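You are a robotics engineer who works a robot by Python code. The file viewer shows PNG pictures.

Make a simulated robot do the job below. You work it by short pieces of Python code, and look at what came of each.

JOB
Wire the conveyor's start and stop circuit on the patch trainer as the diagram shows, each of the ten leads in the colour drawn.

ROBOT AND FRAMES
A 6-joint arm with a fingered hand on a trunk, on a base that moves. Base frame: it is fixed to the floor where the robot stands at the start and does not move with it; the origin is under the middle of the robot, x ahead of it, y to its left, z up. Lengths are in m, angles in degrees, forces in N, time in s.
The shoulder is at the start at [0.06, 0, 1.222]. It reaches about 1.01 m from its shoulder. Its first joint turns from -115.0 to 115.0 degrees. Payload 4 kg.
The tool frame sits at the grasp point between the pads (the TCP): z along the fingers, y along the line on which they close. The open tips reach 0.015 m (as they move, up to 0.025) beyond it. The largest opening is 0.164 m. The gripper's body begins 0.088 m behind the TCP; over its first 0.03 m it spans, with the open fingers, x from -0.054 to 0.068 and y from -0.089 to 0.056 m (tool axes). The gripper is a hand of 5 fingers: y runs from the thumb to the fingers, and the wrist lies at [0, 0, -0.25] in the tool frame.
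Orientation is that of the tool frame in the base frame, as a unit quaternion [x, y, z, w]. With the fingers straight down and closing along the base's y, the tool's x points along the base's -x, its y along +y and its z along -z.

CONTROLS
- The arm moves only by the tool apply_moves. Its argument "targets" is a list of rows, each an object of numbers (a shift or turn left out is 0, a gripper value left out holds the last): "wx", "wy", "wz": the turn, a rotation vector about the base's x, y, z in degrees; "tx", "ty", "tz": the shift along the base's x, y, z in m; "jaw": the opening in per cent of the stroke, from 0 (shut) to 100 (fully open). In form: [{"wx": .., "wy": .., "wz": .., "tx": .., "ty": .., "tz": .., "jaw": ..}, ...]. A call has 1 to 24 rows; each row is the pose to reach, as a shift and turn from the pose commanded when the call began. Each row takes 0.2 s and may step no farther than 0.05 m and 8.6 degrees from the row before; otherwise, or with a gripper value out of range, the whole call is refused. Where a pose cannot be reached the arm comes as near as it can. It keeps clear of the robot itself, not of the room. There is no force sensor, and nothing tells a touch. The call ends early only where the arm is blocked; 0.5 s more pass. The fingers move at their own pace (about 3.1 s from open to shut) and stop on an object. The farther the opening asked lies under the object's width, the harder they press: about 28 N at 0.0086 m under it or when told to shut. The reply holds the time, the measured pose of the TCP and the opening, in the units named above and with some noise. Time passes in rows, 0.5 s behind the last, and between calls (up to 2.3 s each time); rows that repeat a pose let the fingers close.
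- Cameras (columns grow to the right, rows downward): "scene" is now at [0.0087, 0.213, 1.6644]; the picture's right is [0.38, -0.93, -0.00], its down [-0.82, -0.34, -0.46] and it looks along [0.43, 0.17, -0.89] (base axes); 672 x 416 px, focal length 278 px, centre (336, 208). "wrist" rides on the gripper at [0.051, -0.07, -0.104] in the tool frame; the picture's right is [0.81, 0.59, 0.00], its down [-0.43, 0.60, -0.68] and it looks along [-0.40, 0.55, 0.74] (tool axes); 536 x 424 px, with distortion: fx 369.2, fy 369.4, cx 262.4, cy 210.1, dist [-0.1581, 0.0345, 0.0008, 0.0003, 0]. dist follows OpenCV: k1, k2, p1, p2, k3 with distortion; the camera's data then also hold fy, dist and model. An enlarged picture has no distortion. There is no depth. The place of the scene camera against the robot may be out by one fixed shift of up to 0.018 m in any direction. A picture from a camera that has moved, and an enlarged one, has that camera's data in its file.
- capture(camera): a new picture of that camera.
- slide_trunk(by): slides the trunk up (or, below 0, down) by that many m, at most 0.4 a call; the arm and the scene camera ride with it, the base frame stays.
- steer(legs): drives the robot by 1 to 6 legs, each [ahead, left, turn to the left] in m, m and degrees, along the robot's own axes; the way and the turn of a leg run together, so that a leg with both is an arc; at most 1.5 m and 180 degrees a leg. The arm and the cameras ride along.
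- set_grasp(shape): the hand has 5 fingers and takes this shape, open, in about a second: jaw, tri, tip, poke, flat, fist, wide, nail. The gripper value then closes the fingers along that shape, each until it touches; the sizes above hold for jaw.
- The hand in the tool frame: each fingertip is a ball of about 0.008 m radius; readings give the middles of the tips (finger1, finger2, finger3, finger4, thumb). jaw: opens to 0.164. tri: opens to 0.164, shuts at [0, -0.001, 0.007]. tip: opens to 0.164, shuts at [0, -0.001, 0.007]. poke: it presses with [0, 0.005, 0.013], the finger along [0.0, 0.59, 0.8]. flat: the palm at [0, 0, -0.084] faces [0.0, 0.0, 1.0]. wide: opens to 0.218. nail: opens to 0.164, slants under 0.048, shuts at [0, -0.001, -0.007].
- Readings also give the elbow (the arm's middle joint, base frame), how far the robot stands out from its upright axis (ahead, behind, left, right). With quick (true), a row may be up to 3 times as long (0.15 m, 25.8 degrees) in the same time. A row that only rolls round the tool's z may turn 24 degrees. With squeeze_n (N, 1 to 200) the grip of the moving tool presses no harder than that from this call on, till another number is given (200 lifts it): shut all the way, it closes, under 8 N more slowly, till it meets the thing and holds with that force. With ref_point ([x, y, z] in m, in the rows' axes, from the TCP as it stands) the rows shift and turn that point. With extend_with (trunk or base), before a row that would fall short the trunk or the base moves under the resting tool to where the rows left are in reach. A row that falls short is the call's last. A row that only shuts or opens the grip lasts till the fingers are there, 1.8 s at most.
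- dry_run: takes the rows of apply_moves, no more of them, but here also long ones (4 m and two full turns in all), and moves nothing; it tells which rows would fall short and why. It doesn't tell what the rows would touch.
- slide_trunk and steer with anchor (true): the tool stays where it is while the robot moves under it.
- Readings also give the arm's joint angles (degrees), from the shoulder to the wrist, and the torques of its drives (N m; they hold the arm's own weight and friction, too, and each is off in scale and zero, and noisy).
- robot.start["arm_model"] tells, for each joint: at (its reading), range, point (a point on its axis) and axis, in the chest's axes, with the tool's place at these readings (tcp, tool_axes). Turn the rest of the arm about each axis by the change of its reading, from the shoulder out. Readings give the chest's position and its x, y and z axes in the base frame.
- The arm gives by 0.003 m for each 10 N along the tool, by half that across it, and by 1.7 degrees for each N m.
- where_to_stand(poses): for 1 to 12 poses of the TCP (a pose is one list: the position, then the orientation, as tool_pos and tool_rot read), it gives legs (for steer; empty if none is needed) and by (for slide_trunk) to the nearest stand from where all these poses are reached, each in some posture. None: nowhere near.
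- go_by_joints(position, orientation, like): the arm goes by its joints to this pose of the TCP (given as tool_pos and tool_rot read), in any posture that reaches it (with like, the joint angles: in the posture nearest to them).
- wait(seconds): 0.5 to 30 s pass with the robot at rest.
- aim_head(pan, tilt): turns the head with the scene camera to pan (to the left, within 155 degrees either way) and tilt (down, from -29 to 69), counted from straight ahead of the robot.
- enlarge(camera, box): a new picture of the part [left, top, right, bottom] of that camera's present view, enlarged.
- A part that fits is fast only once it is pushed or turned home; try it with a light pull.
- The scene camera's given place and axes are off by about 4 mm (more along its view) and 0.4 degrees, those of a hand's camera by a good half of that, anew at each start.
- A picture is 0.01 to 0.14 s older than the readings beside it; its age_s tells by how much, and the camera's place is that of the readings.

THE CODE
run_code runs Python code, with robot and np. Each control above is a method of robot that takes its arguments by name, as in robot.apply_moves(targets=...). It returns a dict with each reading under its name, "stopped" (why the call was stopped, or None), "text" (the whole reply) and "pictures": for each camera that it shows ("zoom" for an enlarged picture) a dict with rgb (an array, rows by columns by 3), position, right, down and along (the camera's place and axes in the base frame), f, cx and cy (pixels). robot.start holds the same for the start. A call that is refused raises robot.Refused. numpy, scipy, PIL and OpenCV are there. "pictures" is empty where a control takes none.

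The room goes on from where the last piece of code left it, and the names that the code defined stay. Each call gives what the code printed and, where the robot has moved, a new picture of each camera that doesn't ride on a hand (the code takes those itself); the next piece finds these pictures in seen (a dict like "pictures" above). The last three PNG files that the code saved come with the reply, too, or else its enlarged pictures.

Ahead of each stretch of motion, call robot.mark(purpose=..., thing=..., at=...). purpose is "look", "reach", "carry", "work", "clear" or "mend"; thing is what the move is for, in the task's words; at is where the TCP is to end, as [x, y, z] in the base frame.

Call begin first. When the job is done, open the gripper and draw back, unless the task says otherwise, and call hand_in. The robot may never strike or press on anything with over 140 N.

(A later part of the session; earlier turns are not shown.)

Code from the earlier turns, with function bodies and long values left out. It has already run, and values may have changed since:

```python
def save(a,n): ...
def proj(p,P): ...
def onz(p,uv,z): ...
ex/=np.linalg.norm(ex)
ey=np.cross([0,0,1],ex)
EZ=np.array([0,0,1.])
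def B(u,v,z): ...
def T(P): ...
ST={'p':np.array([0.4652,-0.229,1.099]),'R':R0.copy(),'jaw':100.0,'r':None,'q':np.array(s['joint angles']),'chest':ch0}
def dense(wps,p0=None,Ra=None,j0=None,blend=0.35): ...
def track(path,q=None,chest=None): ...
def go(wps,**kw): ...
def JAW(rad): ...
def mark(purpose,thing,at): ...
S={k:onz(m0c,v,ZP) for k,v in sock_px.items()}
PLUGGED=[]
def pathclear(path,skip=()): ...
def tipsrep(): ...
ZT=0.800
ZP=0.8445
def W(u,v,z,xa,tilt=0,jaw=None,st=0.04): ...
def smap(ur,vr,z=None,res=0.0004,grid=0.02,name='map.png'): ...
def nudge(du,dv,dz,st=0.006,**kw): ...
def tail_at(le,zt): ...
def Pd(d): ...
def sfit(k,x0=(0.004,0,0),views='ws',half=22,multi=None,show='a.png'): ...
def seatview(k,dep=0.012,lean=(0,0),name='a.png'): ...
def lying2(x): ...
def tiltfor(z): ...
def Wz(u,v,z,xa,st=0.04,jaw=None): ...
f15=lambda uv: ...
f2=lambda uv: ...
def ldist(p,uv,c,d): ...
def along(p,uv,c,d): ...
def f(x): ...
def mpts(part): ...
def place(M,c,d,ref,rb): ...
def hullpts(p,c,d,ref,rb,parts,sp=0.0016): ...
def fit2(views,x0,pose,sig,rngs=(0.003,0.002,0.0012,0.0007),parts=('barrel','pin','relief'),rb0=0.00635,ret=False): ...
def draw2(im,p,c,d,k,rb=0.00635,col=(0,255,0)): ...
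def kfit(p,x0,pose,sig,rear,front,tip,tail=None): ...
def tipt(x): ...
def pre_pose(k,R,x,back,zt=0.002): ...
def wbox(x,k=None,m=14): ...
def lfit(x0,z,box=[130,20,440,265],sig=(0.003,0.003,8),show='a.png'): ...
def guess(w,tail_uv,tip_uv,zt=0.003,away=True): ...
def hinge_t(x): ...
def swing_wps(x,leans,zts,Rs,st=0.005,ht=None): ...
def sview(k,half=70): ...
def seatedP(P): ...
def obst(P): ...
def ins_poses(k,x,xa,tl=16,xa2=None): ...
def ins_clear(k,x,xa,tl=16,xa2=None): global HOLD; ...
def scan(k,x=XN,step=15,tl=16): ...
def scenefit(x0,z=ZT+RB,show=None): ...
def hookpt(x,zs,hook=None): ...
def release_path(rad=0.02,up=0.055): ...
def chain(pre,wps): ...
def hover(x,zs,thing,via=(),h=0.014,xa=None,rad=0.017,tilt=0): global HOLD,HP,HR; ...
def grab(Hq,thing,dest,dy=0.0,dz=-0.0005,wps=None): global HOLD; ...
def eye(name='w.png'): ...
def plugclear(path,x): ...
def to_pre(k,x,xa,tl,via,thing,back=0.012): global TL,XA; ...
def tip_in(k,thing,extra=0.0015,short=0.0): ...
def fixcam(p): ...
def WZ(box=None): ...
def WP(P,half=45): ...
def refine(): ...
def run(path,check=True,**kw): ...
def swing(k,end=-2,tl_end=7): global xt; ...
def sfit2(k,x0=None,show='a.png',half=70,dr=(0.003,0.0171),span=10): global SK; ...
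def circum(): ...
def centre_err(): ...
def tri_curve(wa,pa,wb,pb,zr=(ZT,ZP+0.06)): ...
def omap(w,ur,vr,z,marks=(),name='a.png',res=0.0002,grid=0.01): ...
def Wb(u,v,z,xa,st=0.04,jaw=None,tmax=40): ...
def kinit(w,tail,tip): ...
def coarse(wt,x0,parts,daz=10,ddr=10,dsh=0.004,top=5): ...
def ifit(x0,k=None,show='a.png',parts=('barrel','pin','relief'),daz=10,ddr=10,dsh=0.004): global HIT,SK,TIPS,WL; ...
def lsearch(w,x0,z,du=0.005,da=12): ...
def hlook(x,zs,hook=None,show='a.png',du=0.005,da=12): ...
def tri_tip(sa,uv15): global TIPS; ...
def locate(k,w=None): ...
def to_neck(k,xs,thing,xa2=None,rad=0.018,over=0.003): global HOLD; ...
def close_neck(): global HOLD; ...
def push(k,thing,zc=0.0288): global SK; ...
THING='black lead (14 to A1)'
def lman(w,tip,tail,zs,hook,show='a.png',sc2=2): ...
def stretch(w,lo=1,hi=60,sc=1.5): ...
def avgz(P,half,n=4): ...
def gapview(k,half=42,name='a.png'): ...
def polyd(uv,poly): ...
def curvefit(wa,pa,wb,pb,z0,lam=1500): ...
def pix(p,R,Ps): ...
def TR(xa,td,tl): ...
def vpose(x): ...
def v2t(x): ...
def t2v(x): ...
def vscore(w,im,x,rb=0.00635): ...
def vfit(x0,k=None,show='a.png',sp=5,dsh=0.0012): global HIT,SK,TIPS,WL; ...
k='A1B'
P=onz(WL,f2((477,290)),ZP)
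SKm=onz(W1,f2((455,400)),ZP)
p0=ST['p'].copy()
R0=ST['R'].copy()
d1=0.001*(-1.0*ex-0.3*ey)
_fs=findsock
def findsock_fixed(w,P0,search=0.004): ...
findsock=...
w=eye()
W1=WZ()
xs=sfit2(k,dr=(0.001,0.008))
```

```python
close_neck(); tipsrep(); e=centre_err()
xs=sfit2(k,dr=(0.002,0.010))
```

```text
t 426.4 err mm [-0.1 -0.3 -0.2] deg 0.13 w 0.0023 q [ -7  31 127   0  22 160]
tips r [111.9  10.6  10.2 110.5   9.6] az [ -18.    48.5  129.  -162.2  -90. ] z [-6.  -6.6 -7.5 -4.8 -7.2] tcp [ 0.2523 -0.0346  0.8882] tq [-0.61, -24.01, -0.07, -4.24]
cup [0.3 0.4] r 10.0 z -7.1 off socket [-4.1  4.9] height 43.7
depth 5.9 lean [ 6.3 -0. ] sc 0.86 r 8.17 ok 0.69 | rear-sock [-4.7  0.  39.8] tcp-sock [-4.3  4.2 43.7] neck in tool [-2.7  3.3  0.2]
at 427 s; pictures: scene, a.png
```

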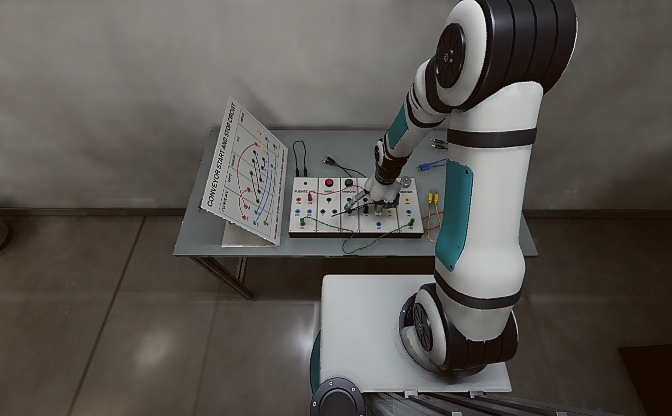

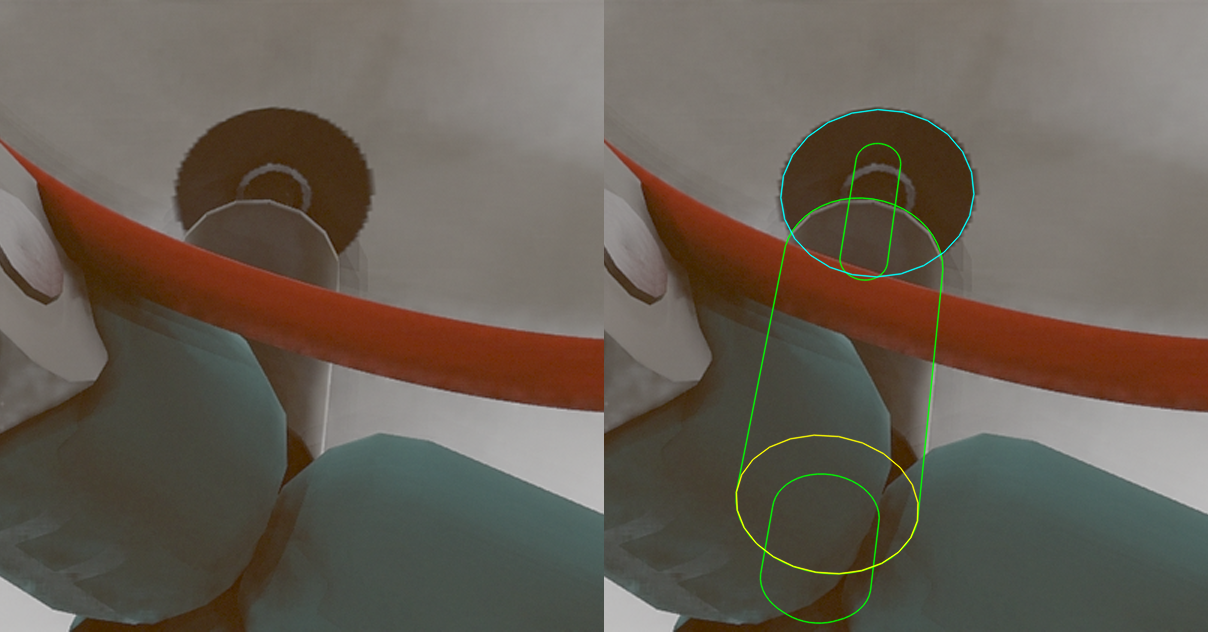

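```python
push(k,THING)
xs=sfit2(k,dr=(0.008,0.0171),span=4); e=centre_err(); tipsrep(); gapview(k,name='s.png')
```

```text
cup [0.3 0.4] r 10.0 z -7.1 off socket [-3.8  3.9] height 43.7
t 428.6 err mm [-0.2  0.5  1.6] deg 0.14 w 0.0028 q [ -7  33 127   1  20 159]
depth 15.8 lean [2.3 2.8] sc 0.86 r 8.15 ok 0.56 | rear-sock [-1.4 -1.6 30.2] tcp-sock [-0.4  0.7 30.4] neck in tool [-2.1  1.8 -3.4]
cup [-0.2  1.3] r 9.1 z -8.3 off socket [-0.  -0.5] height 30.4
tips r [101.7  10.   10.3  93.4   7.8] az [ -17.4   53.1  126.3 -161.8  -87.8] z [ 1.6 -8.1 -8.2  4.7 -8.7] tcp [ 0.256  -0.0378  0.8749] tq [-0.86, -20.02, -0.05, -2.99]
[-1.6  1.2  0. ] 0.008123712924384519 0.5555555555555556
at 429 s; pictures: scene, a.png, s.png
```

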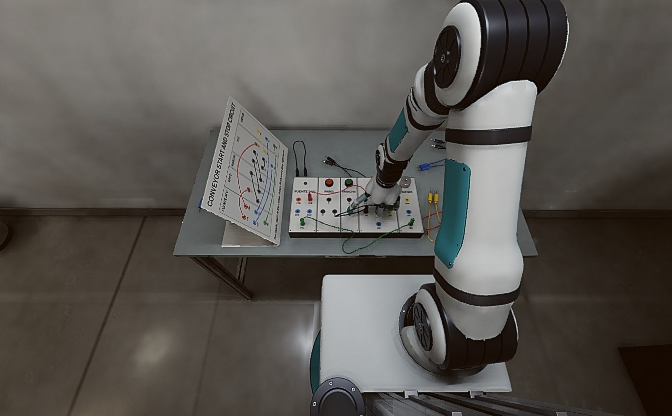

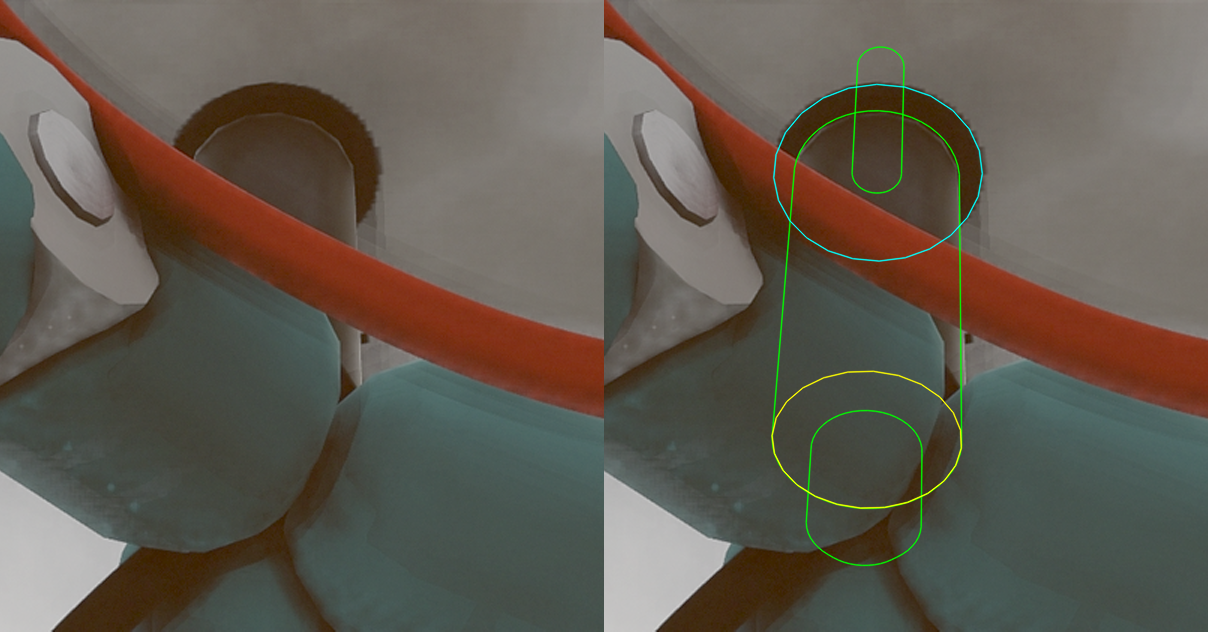

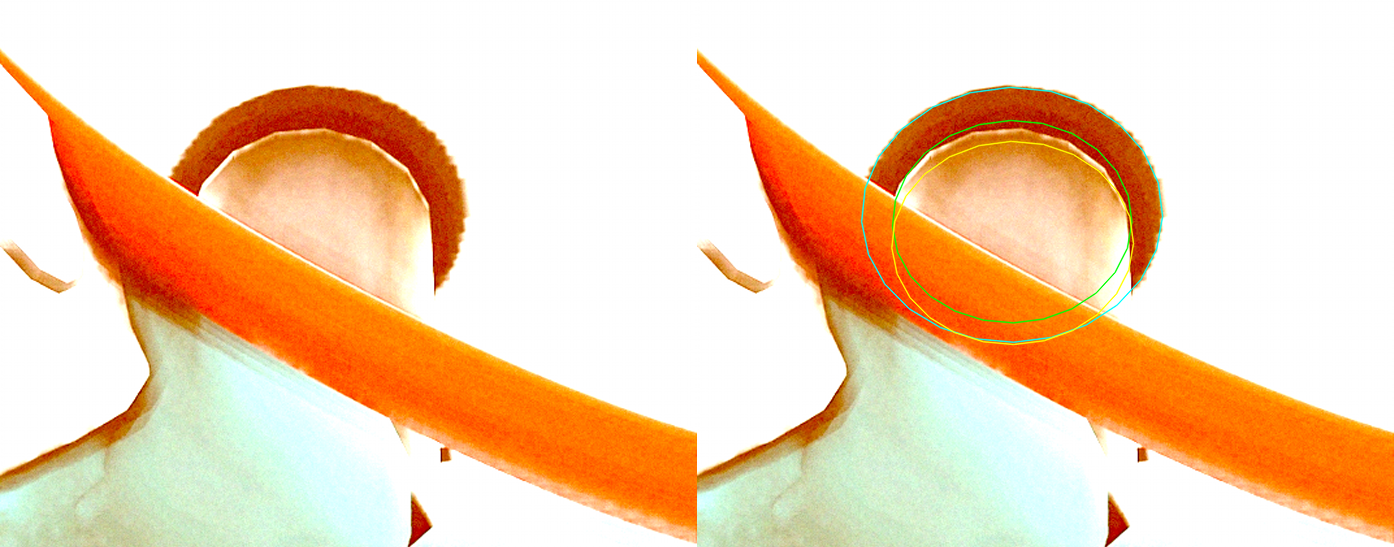

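```python
nudge(0,0,-3,st=0.003); e=centre_err(); tipsrep(); gapview(k,name='s.png')
```

```text
t 429.1 err mm [0.7 0.3 4.5] deg 0.18 w 0.0032 q [ -7  33 127   1  20 159]
cup [-0.2  1.3] r 9.1 z -8.3 off socket [ 0.9 -0.7] height 30.3
tips r [102.5  10.   10.3  93.4   7.8] az [ -17.1   53.1  126.3 -161.8  -87.8] z [ 1.7 -8.1 -8.2  4.7 -8.7] tcp [ 0.2569 -0.038   0.8748] tq [-0.46, -17.34, -0.35, -2.94]
[-0.8  0.1  0. ] 0.008212622613939808 0.5416666666666666
at 429 s; pictures: scene, s.png
```

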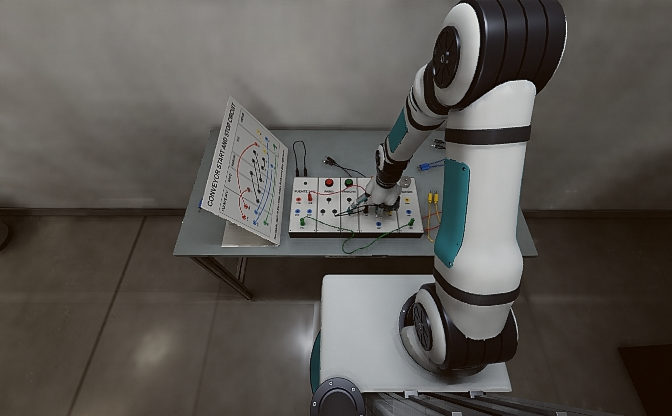

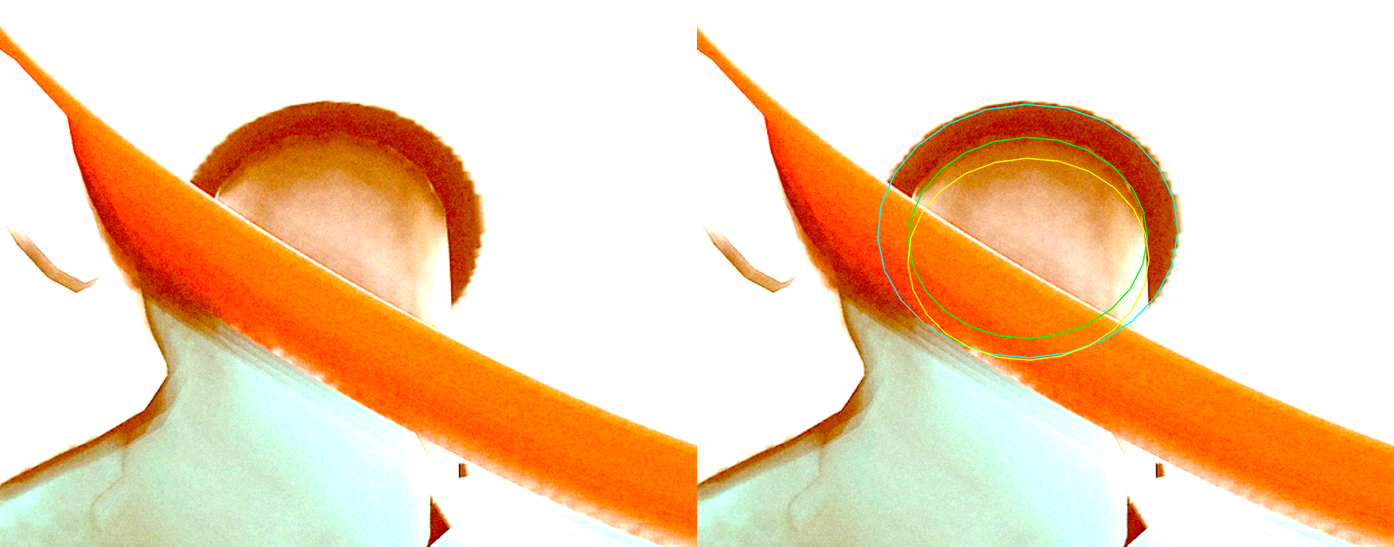

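```python
PLUGGED.append(k); HOLD=False
pre=release_path(rad=0.018); p0=pre[-1][0]; R0=pre[-1][1]
path=chain(pre,[(p0+0.02*EZ,R0,None,0.012),(p0+0.06*EZ,R0,None,0.03),W(0.23,0.06,1.02,60,0,JAW(0.017))])
print(pathclear(path[5:]))
mark('clear',THING,path[-1][0]); run(path)
w=eye(); W_prev=WZ()
m=smap((-0.06,0.40),(-0.18,0.33),res=0.0005)
```

```text
[((0.0349, 'plug A1B', 'tip54'), 0), ((0.0541, 'plug A1B', 'tip126'), 1)]
t 431.8 err mm [0.8 1.5 0.6] deg 0.37 w 0.0187 q [ -8  25 109   0  46 129]
at 432 s; pictures: scene, w.png, map.png
```

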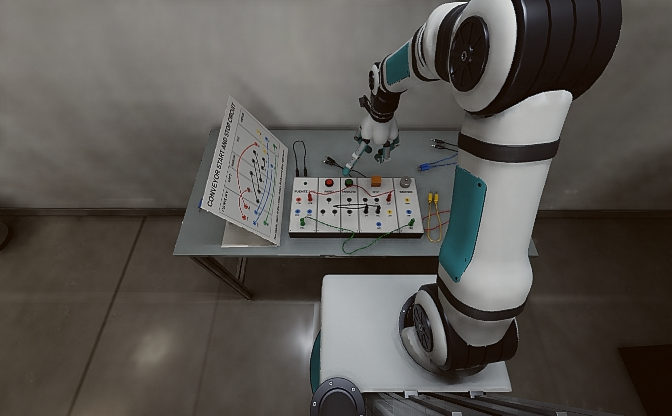

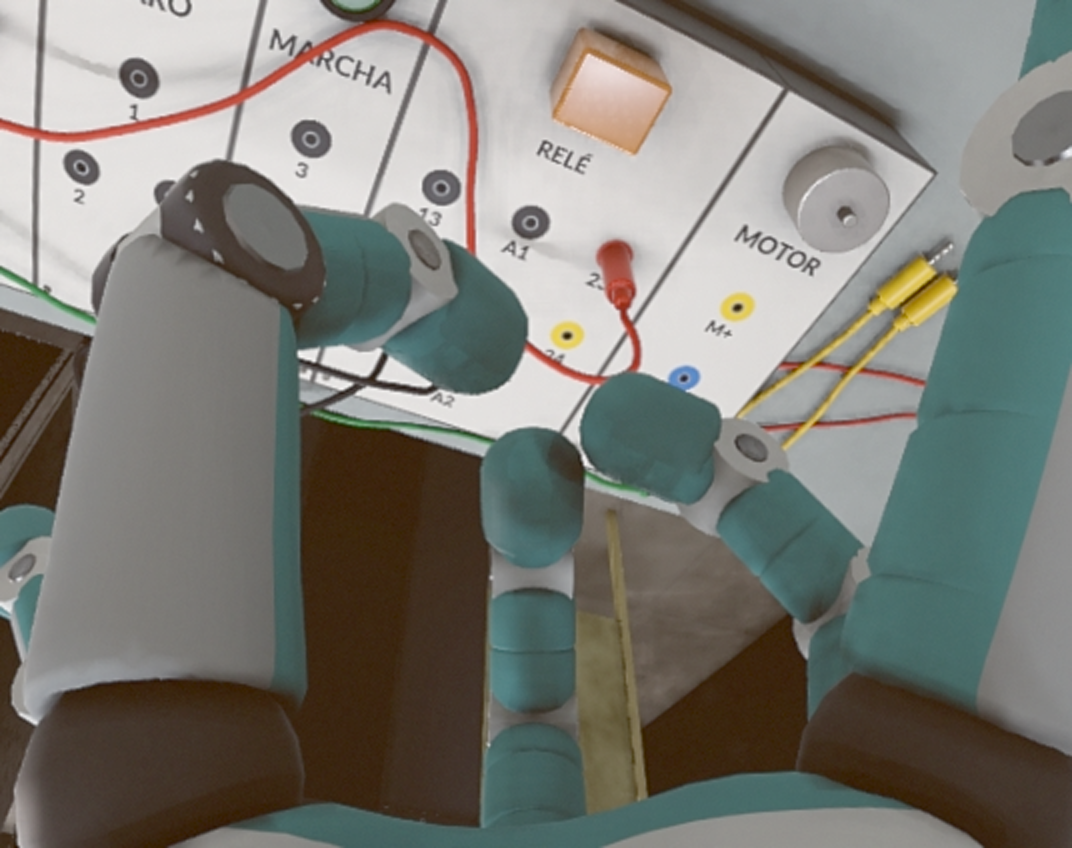

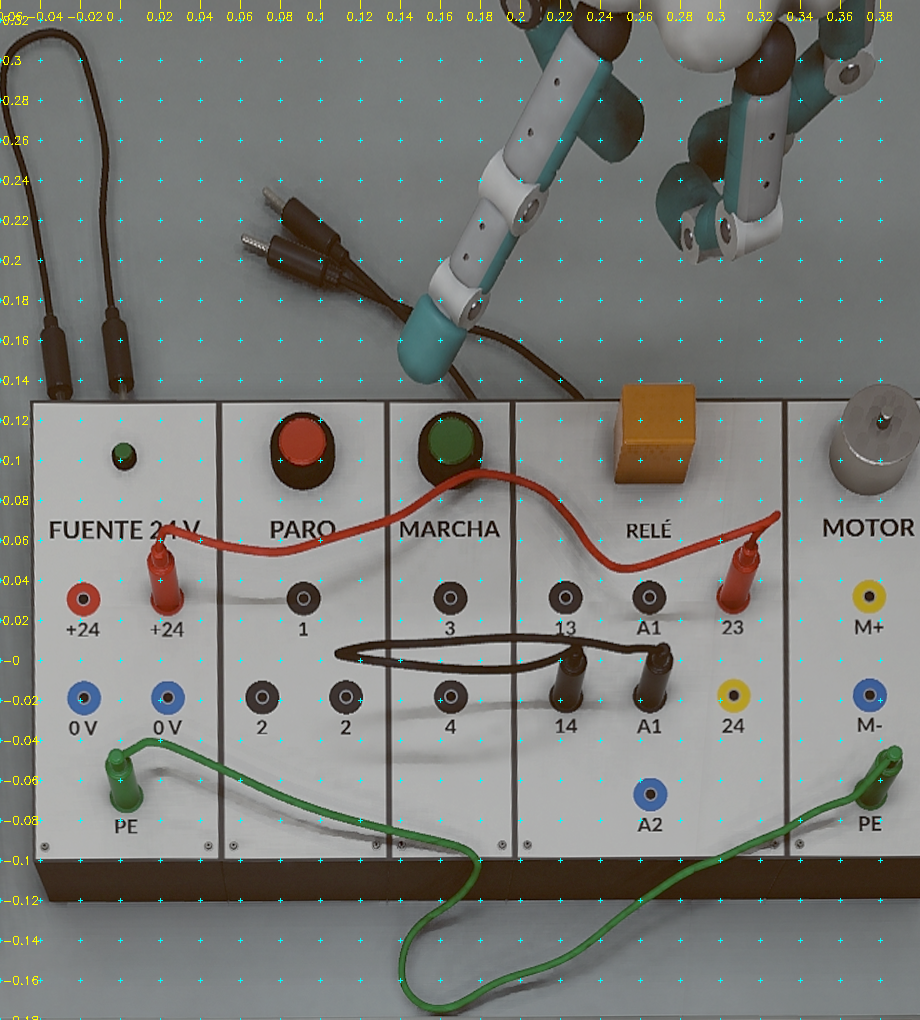

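```python
def mapuv(px,ur,vr,res,z=ZT+0.004): return B(ur[0]+px[0]*res,vr[1]-px[1]*res,z)
def m2s(m,pxs,ur,vr,res): return [tuple(2*(proj(m,mapuv(p,ur,vr,res))+0.5)-0.5) for p in pxs]
redm=[(165,528),(200,540),(240,549),(280,552),(330,540),(390,520),(430,495),(480,475),(520,482),(560,502),(590,540),(610,563),(630,569),(670,559),(720,537),(778,515),(752,545)]
redw=[(0,125),(60,136),(130,130),(200,112),(260,88),(320,50),(380,25),(430,38),(465,75),(474,140),(471,200),(472,245),(530,345),(560,368),(595,380),(630,372),(637,345),(625,312)]
Qr=tri_curve(W_prev,redw,m,m2s(m,redm,(-0.06,0.40),(-0.18,0.33),0.0005),zr=(ZP,ZP+0.07))
print()
blm=[(662,652),(630,648),(570,640),(510,637),(440,641),(380,647),(338,654),(380,660),(440,667),(500,671),(540,666),(577,650)]
Qb=tri_curve(W_prev,[(430,388),(400,389),(350,380),(305,362),(382,358),(365,383),(330,402),(305,410)],m,m2s(m,blm,(-0.06,0.40),(-0.18,0.33),0.0005),zr=(ZP,ZP+0.08))
for z in(0.87,0.885,0.9): print(z,np.round(T(onz(m,proj(m,mapuv((338,654),(-0.06,0.40),(-0.18,0.33),0.0005)),z)),3))
```

```text
(0, 125) [ 0.0647 -0.0023  0.8945] 0.6
(60, 136) [ 0.0841 -0.0015  0.8905] 0.4
(130, 130) [0.1064 0.0069 0.886 ] 0.3
(200, 112) [0.127  0.0185 0.879 ] 0.6
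(260, 88) [0.1437 0.0315 0.8725] 0.4
(320, 50) [0.1581 0.0471 0.86  ] 0.1
(380, 25) [0.1743 0.0601 0.85  ] 0.2
(430, 38) [0.1922 0.0613 0.8455] 0.3
(465, 75) [0.2087 0.054  0.8465] 0.3
(474, 140) [0.2202 0.036  0.857 ] 0.3
(471, 200) [0.2267 0.0181 0.8685] 0.2
(472, 245) [0.2329 0.0047 0.8765] 0.2
(530, 345) [ 0.2637 -0.0105  0.9045] 0.5
(560, 368) [ 0.2754 -0.0098  0.913 ] 0.3
(595, 380) [ 0.2911 -0.0115  0.9105] 1.5
(630, 372) [ 0.2998 -0.0006  0.9135] 0.2
(637, 345) [0.3018 0.0041 0.9015] 0.0
(625, 312) [0.2976 0.0059 0.8845] 0.2

(430, 388) [ 0.2374 -0.0495  0.9   ] 0.3
(400, 389) [ 0.2258 -0.051   0.9045] 0.5
(350, 380) [ 0.2064 -0.0563  0.9025] 0.3
(305, 362) [ 0.1876 -0.0584  0.898 ] 0.4
(382, 358) [ 0.2158 -0.0479  0.8935] 0.5
(365, 383) [ 0.2123 -0.0545  0.9035] 0.1
(330, 402) [ 0.2015 -0.0628  0.911 ] 0.4
(305, 410) [ 0.1932 -0.0591  0.923 ] 0.3
0.87 [ 0.11  -0.035  0.87 ]
0.885 [ 0.11  -0.044  0.885]
0.9 [ 0.11  -0.053  0.9  ]
at 432 s; pictures: none, as the robot has not moved
```

```python
path=dense([W(0.165,-0.05,0.96,170,0,JAW(0.032)),W(0.16,-0.055,0.93,180,0,None,0.02),W(0.16,-0.055,0.888,180,0,None,0.015),W(0.172,-0.105,0.886,195,0,None,0.018),W(0.205,-0.150,0.884,210,0,None,0.018),W(0.205,-0.135,0.90,210,0,None,0.015),W(0.21,-0.125,0.96,205,0,None,0.025)])
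print(len(path),pathclear(path),track(path)[1:])
mark('work','slack of the black lead (14 to A1), out of the way of the free sockets',B(0.205,-0.15,0.884)); run(path)
w=eye(); W_prev=WZ()
m=smap((-0.06,0.40),(-0.18,0.33),res=0.0005)
```

```text
29 [((0.0195, 'plug 14', 'f126'), 20), ((0.0203, 'plug 14', 'f126'), 19)] (np.float64(7.257297460434813), np.float64(3.949687421209319))
t 438.5 err mm [ 0.2 -0.5 -0.5] deg 0.12 w 0.0482 q [-17  12 142   0  26  -8]
at 439 s; pictures: scene, w.png, map.png
```

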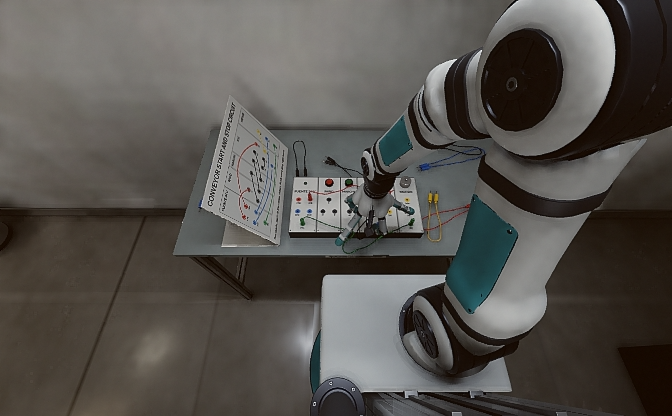

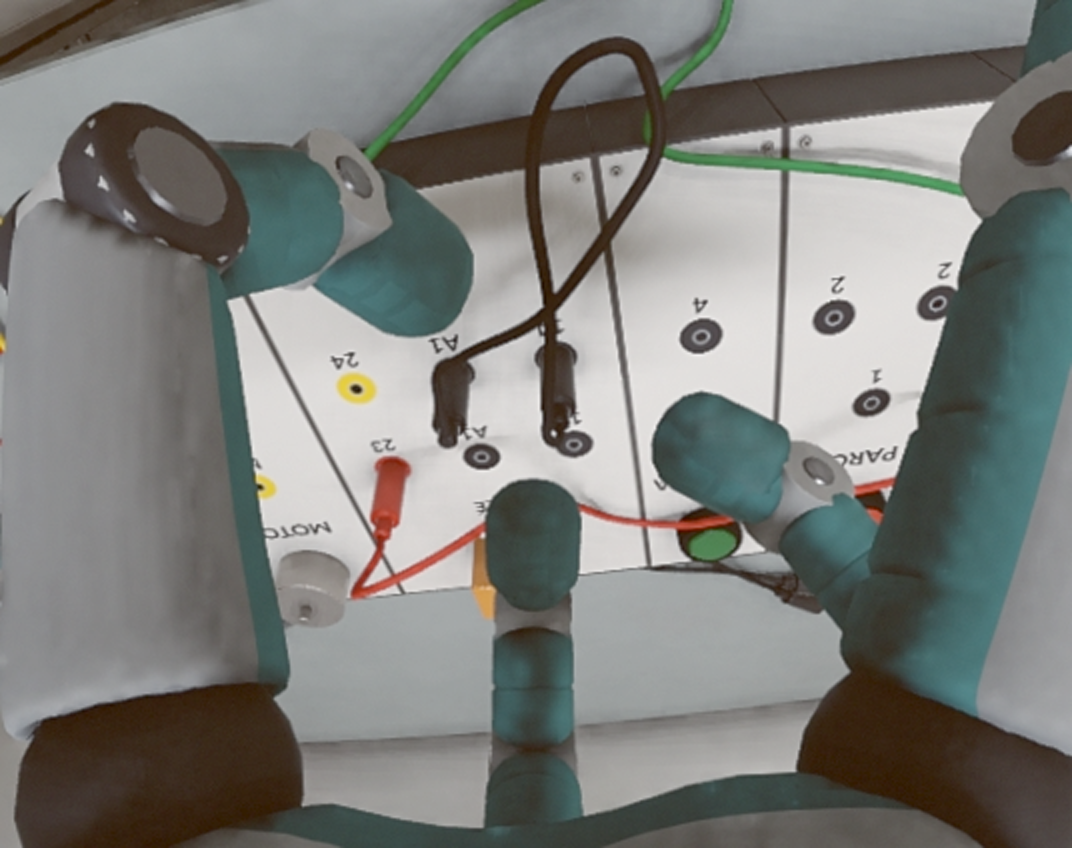

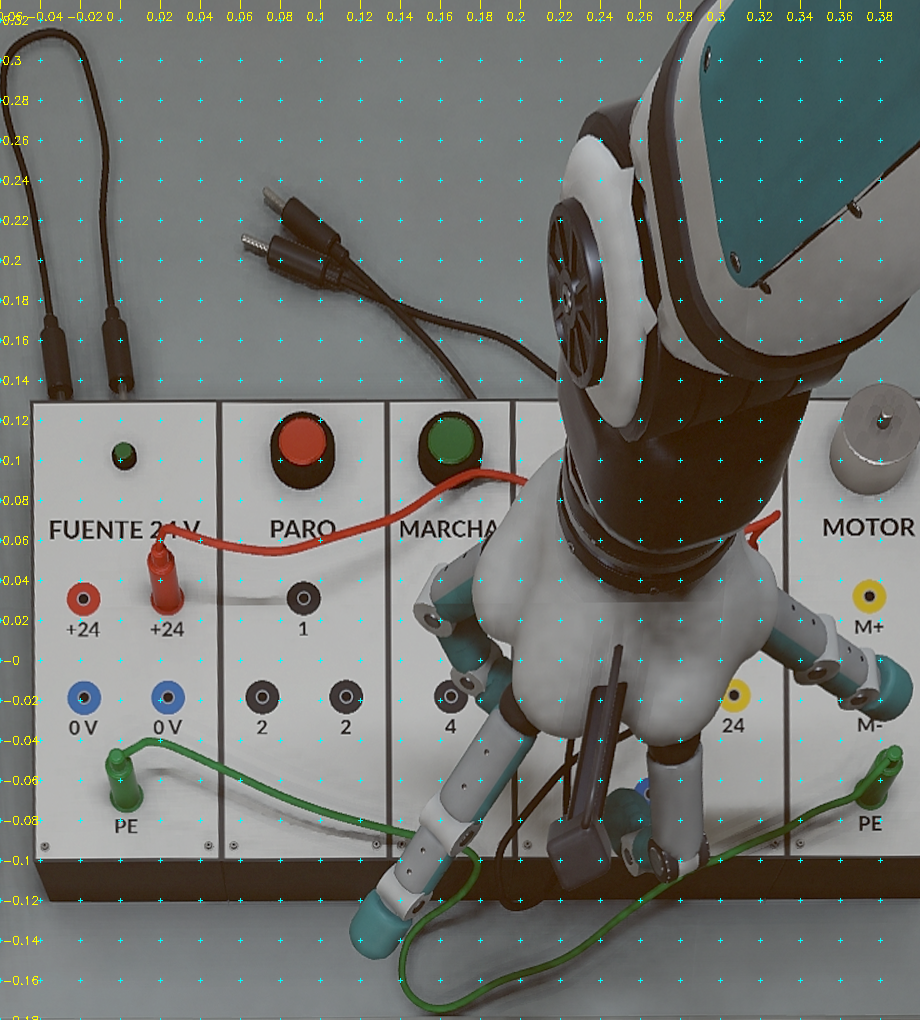

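```python
path=dense([W(0.268,-0.014,0.96,183,0,JAW(0.021)),W(0.270,-0.010,0.93,180,0,None,0.02),W(0.270,-0.010,0.899,180,0,None,0.014),W(0.262,0.04,0.899,180,0,None,0.018),W(0.25,0.078,0.897,180,0,None,0.018),W(0.247,0.068,0.91,180,0,None,0.015),W(0.24,0.06,0.95,180,0,None,0.025)])
print(len(path),pathclear(path),track(path)[1:])
mark('work','slack of the red lead (+24 to 23), out of the way of the free sockets',B(0.25,0.078,0.897)); run(path)
w=eye(); W1=WZ()
m=smap((-0.06,0.40),(-0.18,0.33),res=0.0005)
```

```text
15 [((0.0075, 'relay', 'tip126'), 11), ((0.0075, 'relay', 'tip54'), 10)] (np.float64(5.353619617193587), np.float64(10.205874863993131))
t 442.9 err mm [ 2.3  0.2 -1.9] deg 0.23 w 0.0255 q [ -7  32 110   0  37   7]
at 443 s; pictures: scene, w.png, map.png
```

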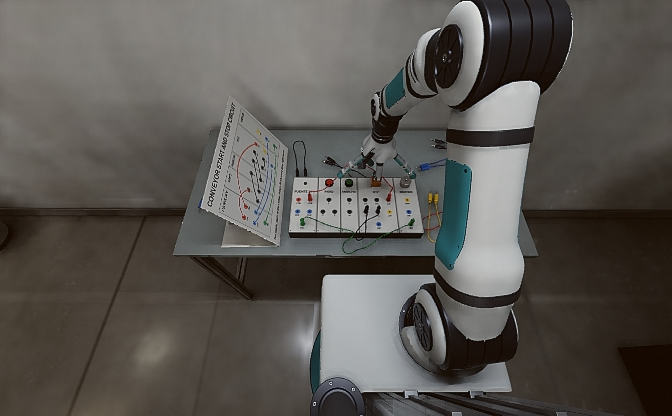

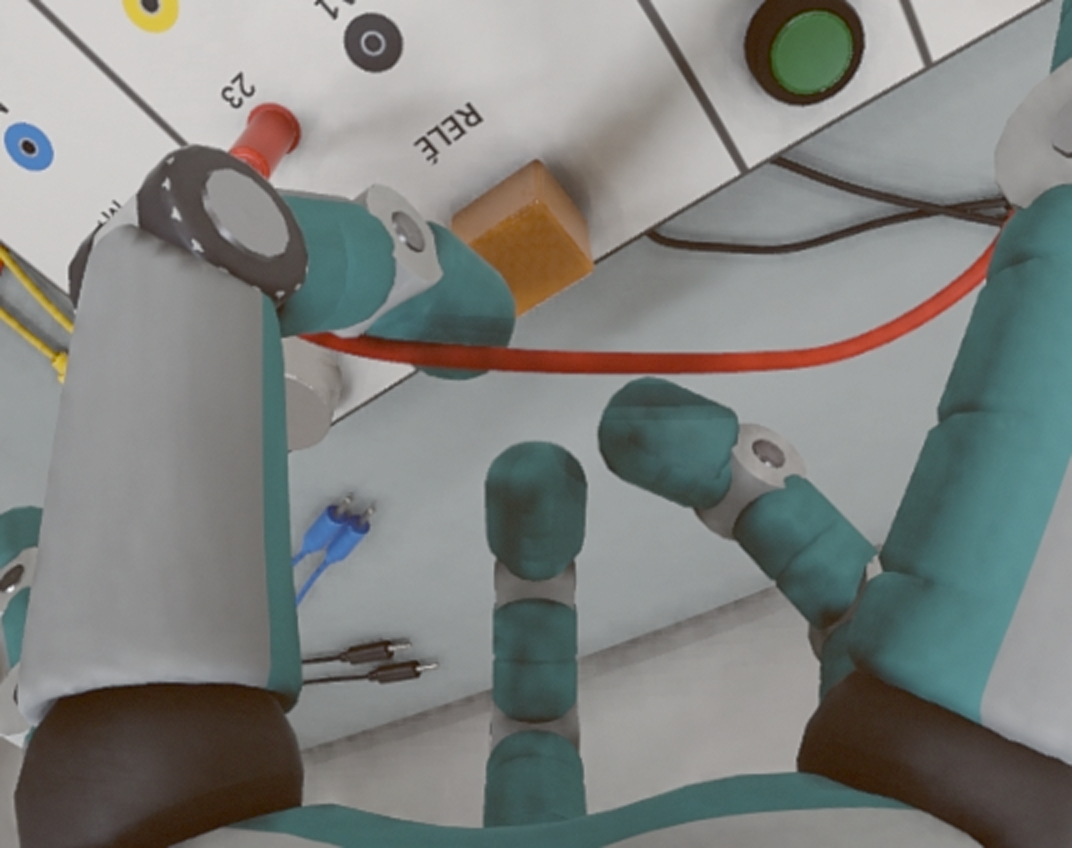

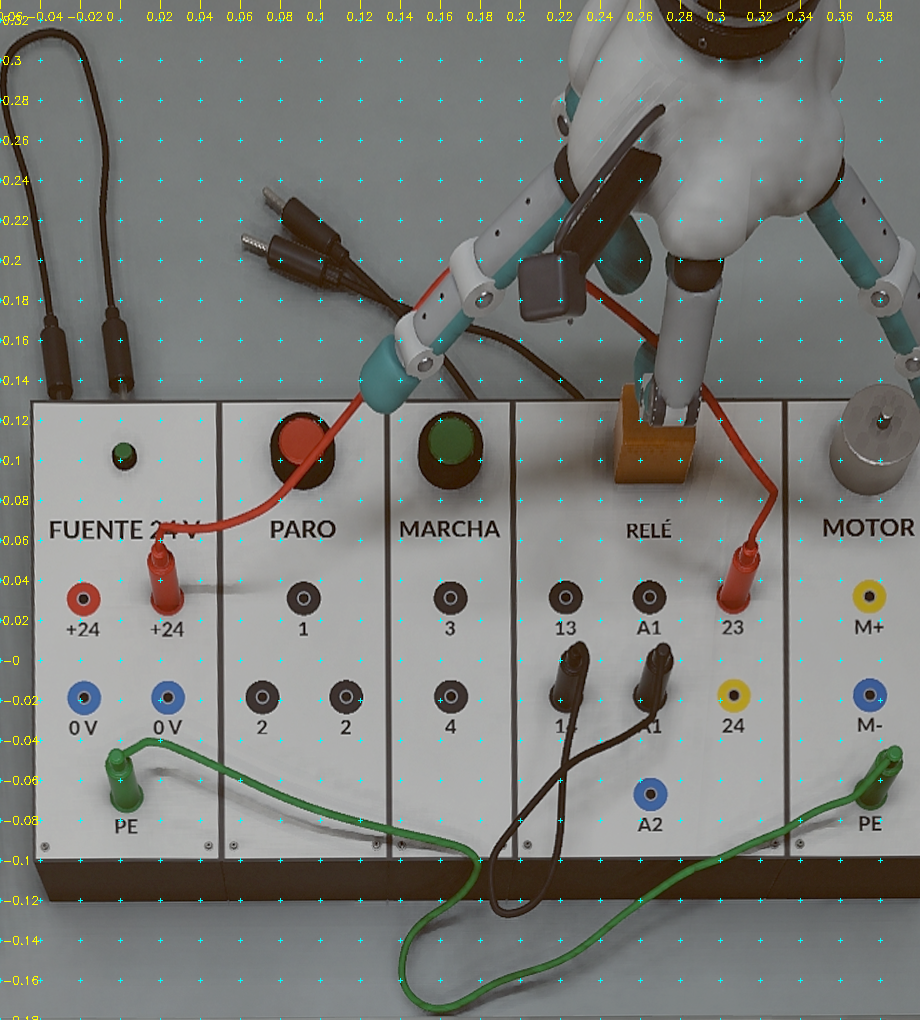

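```python
path=dense([W(0.225,0.09,0.925,180,0,None,0.018),W(0.208,0.122,0.885,180,0,None,0.016),W(0.206,0.126,0.876,180,0,None,0.01)])
p1,R1=path[-1][0],path[-1][1]
path=chain(path+[(p1-0.004*ey,R1,JAW(0.036))],[W(0.206,0.116,0.895,180,0,None,0.012),W(0.206,0.118,0.95,180,0,None,0.025)])
print(len(path),pathclear(path),track(path)[1:])
mark('work','slack of the red lead (+24 to 23), out of the way of the free sockets',p1); run(path)
w=eye(); W1=WZ()
m=smap((-0.06,0.40),(-0.18,0.33),res=0.0005)
```

```text
12 [((0.0165, 'box', 'tip270'), 7), ((0.0165, 'paro', 'tip-18'), 6)] (np.float64(3.4377544358378174), np.float64(37.34638851275207))
t 445.8 err mm [0.9 0.  0.3] deg 0.29 w 0.0553 q [-10  39  98   0  43  10]
at 446 s; pictures: scene, w.png, map.png
```

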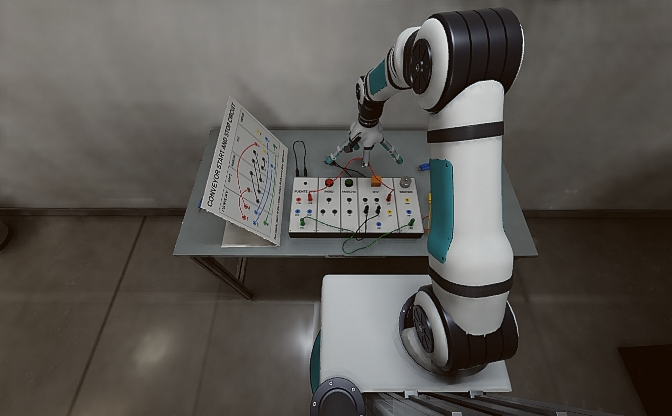

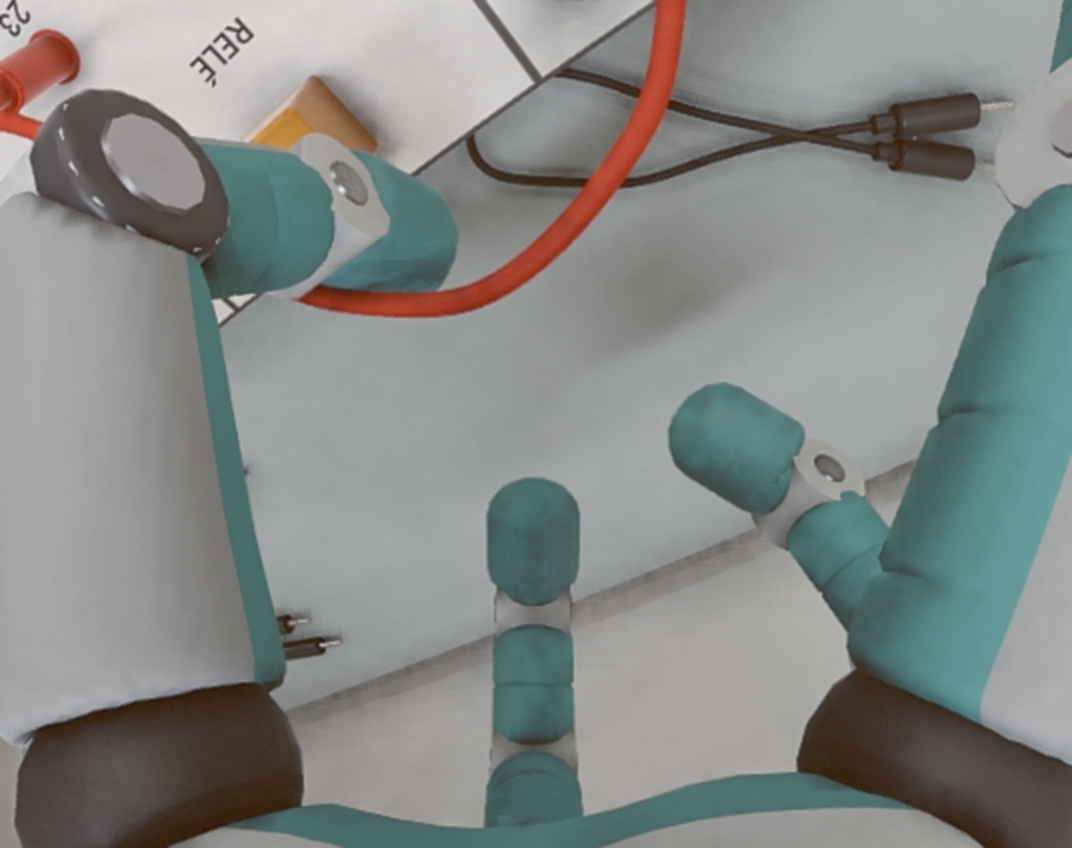

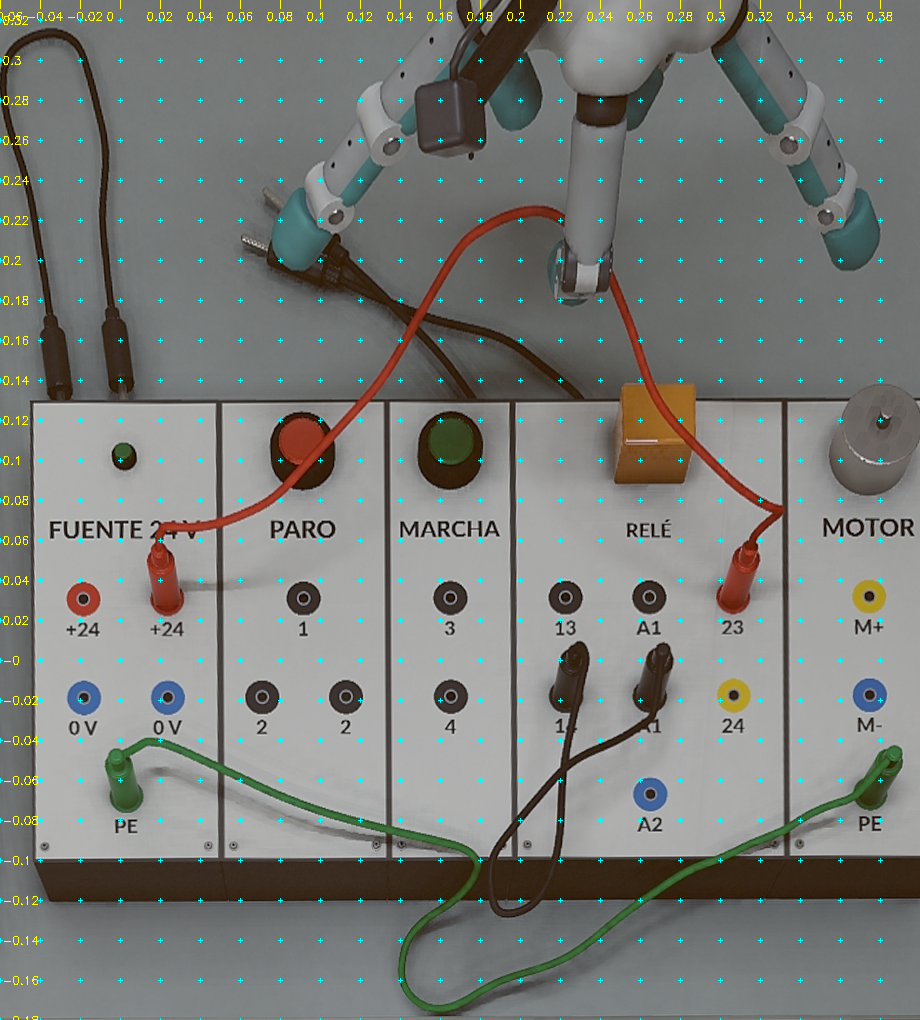

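```python
path=dense([W(0.203,0.138,0.915,180,0,JAW(0.04),0.02),W(0.20,0.160,0.878,180,0,None,0.016),W(0.20,0.158,0.872,180,0,None,0.01),W(0.20,0.122,0.874,180,0,None,0.012),W(0.20,0.118,0.90,180,0,None,0.015),W(0.20,0.125,0.95,180,0,None,0.025)])
print(len(path),pathclear(path),track(path)[1:])
mark('mend','slack of the red lead (+24 to 23), out of the way of the free sockets',B(0.2,0.16,0.875)); run(path)
w=eye(); W1=WZ()
m=smap((-0.06,0.40),(-0.18,0.33),res=0.0005)
```

```text
13 [((0.0135, 'box', 'tip270'), 6), ((0.0139, 'box', 'tip270'), 7)] (np.float64(3.576166268782657), np.float64(36.538848407889354))
t 448.8 err mm [ 1.6  0.3 -1.6] deg 0.19 w 0.0611 q [-10  40  95   0  44  10]
at 449 s; pictures: scene, w.png, map.png
```

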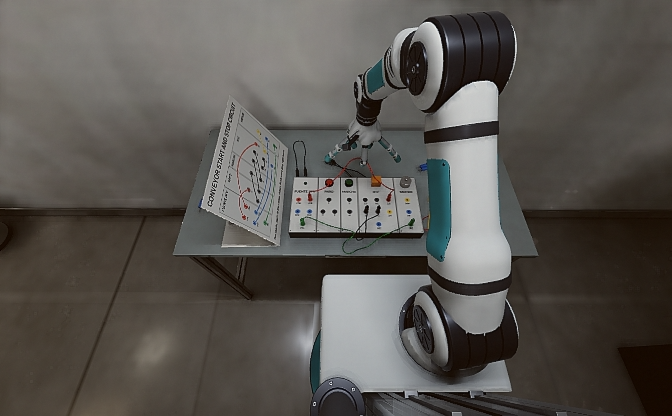

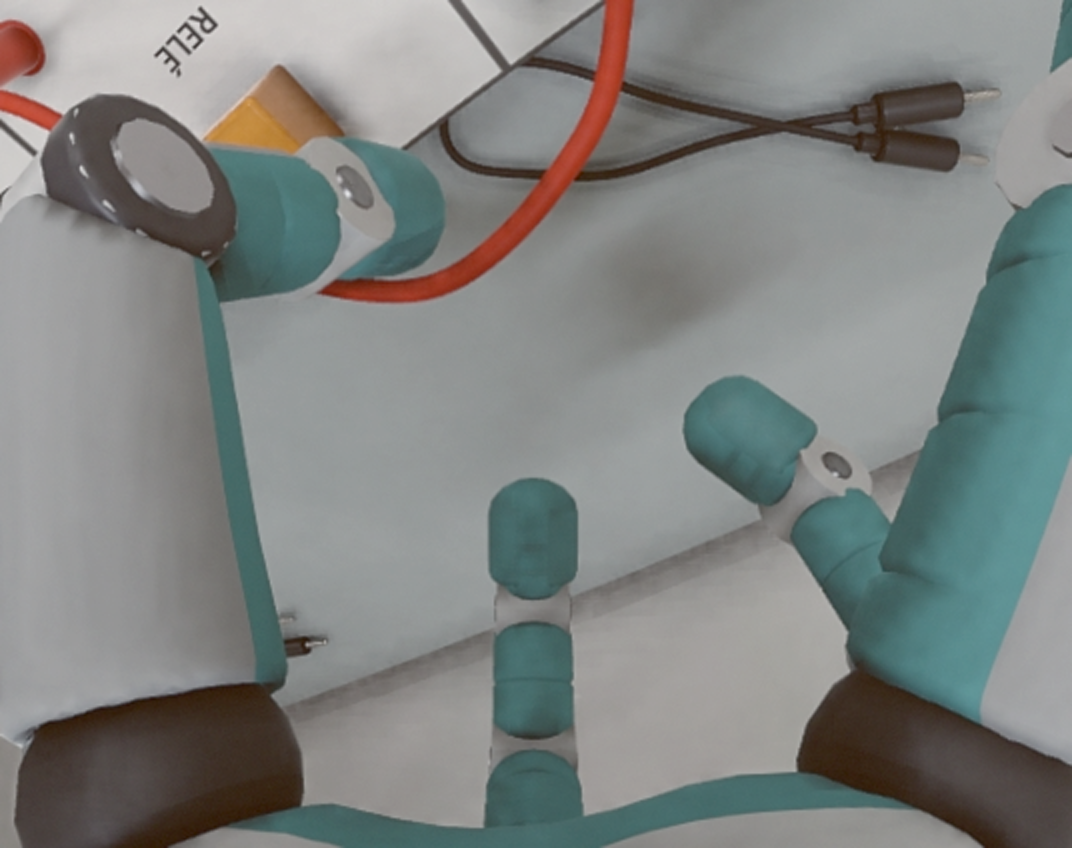

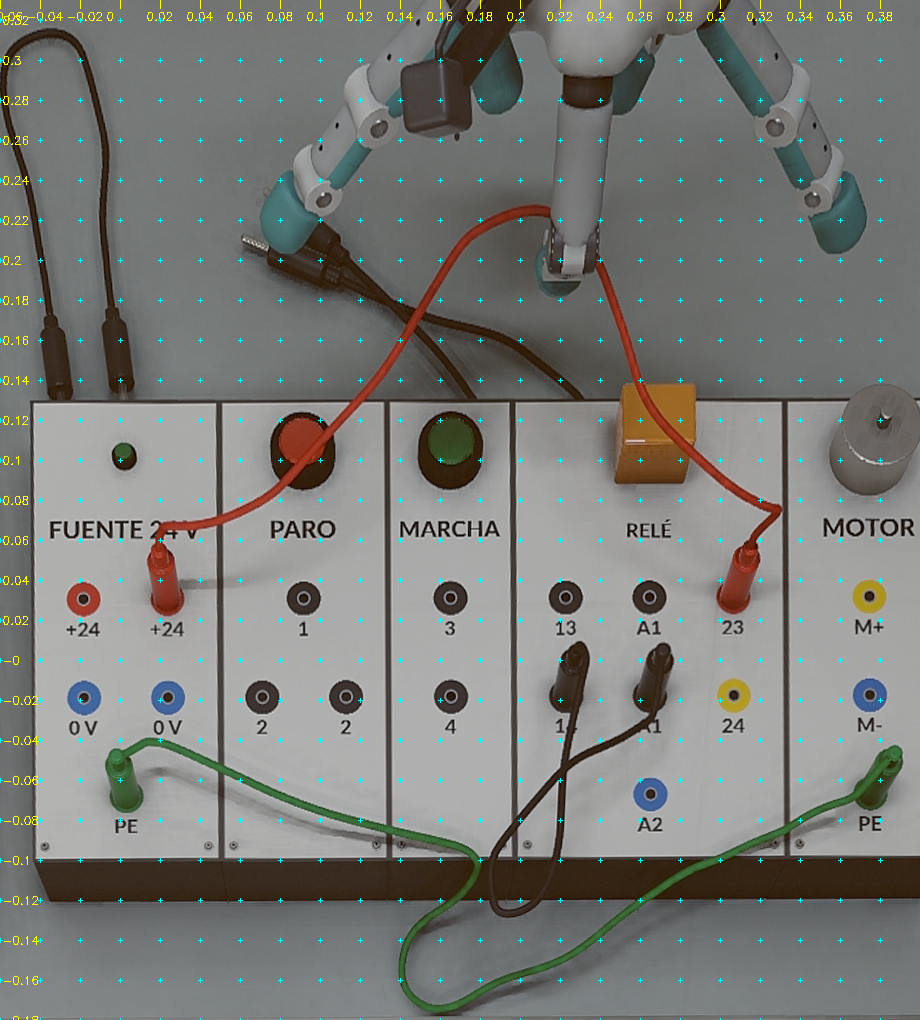

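```python
W_prev=WZ()
path=dense([W(0.20,0.105,0.975,180,0,None,0.015),W(0.20,0.085,1.0,180,0,JAW(0.03),0.02),W(0.20,0.055,0.995,180,0,JAW(0.016),0.016),W(0.20,0.058,0.96,180,0,None,0.018),W(0.203,0.082,0.912,180,0,None,0.018),W(0.205,0.103,0.868,180,0,None,0.015),W(0.205,0.10,0.885,180,0,None,0.015),W(0.205,0.10,0.94,180,0,None,0.025)])
print(len(path),pathclear(path),track(path)[1:])
mark('mend','slack of the red lead (+24 to 23), out of the way of the free sockets',B(0.205,0.103,0.868)); run(path)
w=eye(); W1=WZ()
m=smap((-0.06,0.40),(-0.18,0.33),res=0.0005)
```

```text
18 [((0.0148, 'box', 'tip270'), 13), ((0.0157, 'box', 'tip270'), 14)] (np.float64(2.9898310210566734), np.float64(35.43341071655263))
t 452.8 err mm [ 0.7 -0.2 -0.8] deg 0.16 w 0.0152 q [-10  38 101   0  40  10]
at 453 s; pictures: scene, w.png, map.png
```

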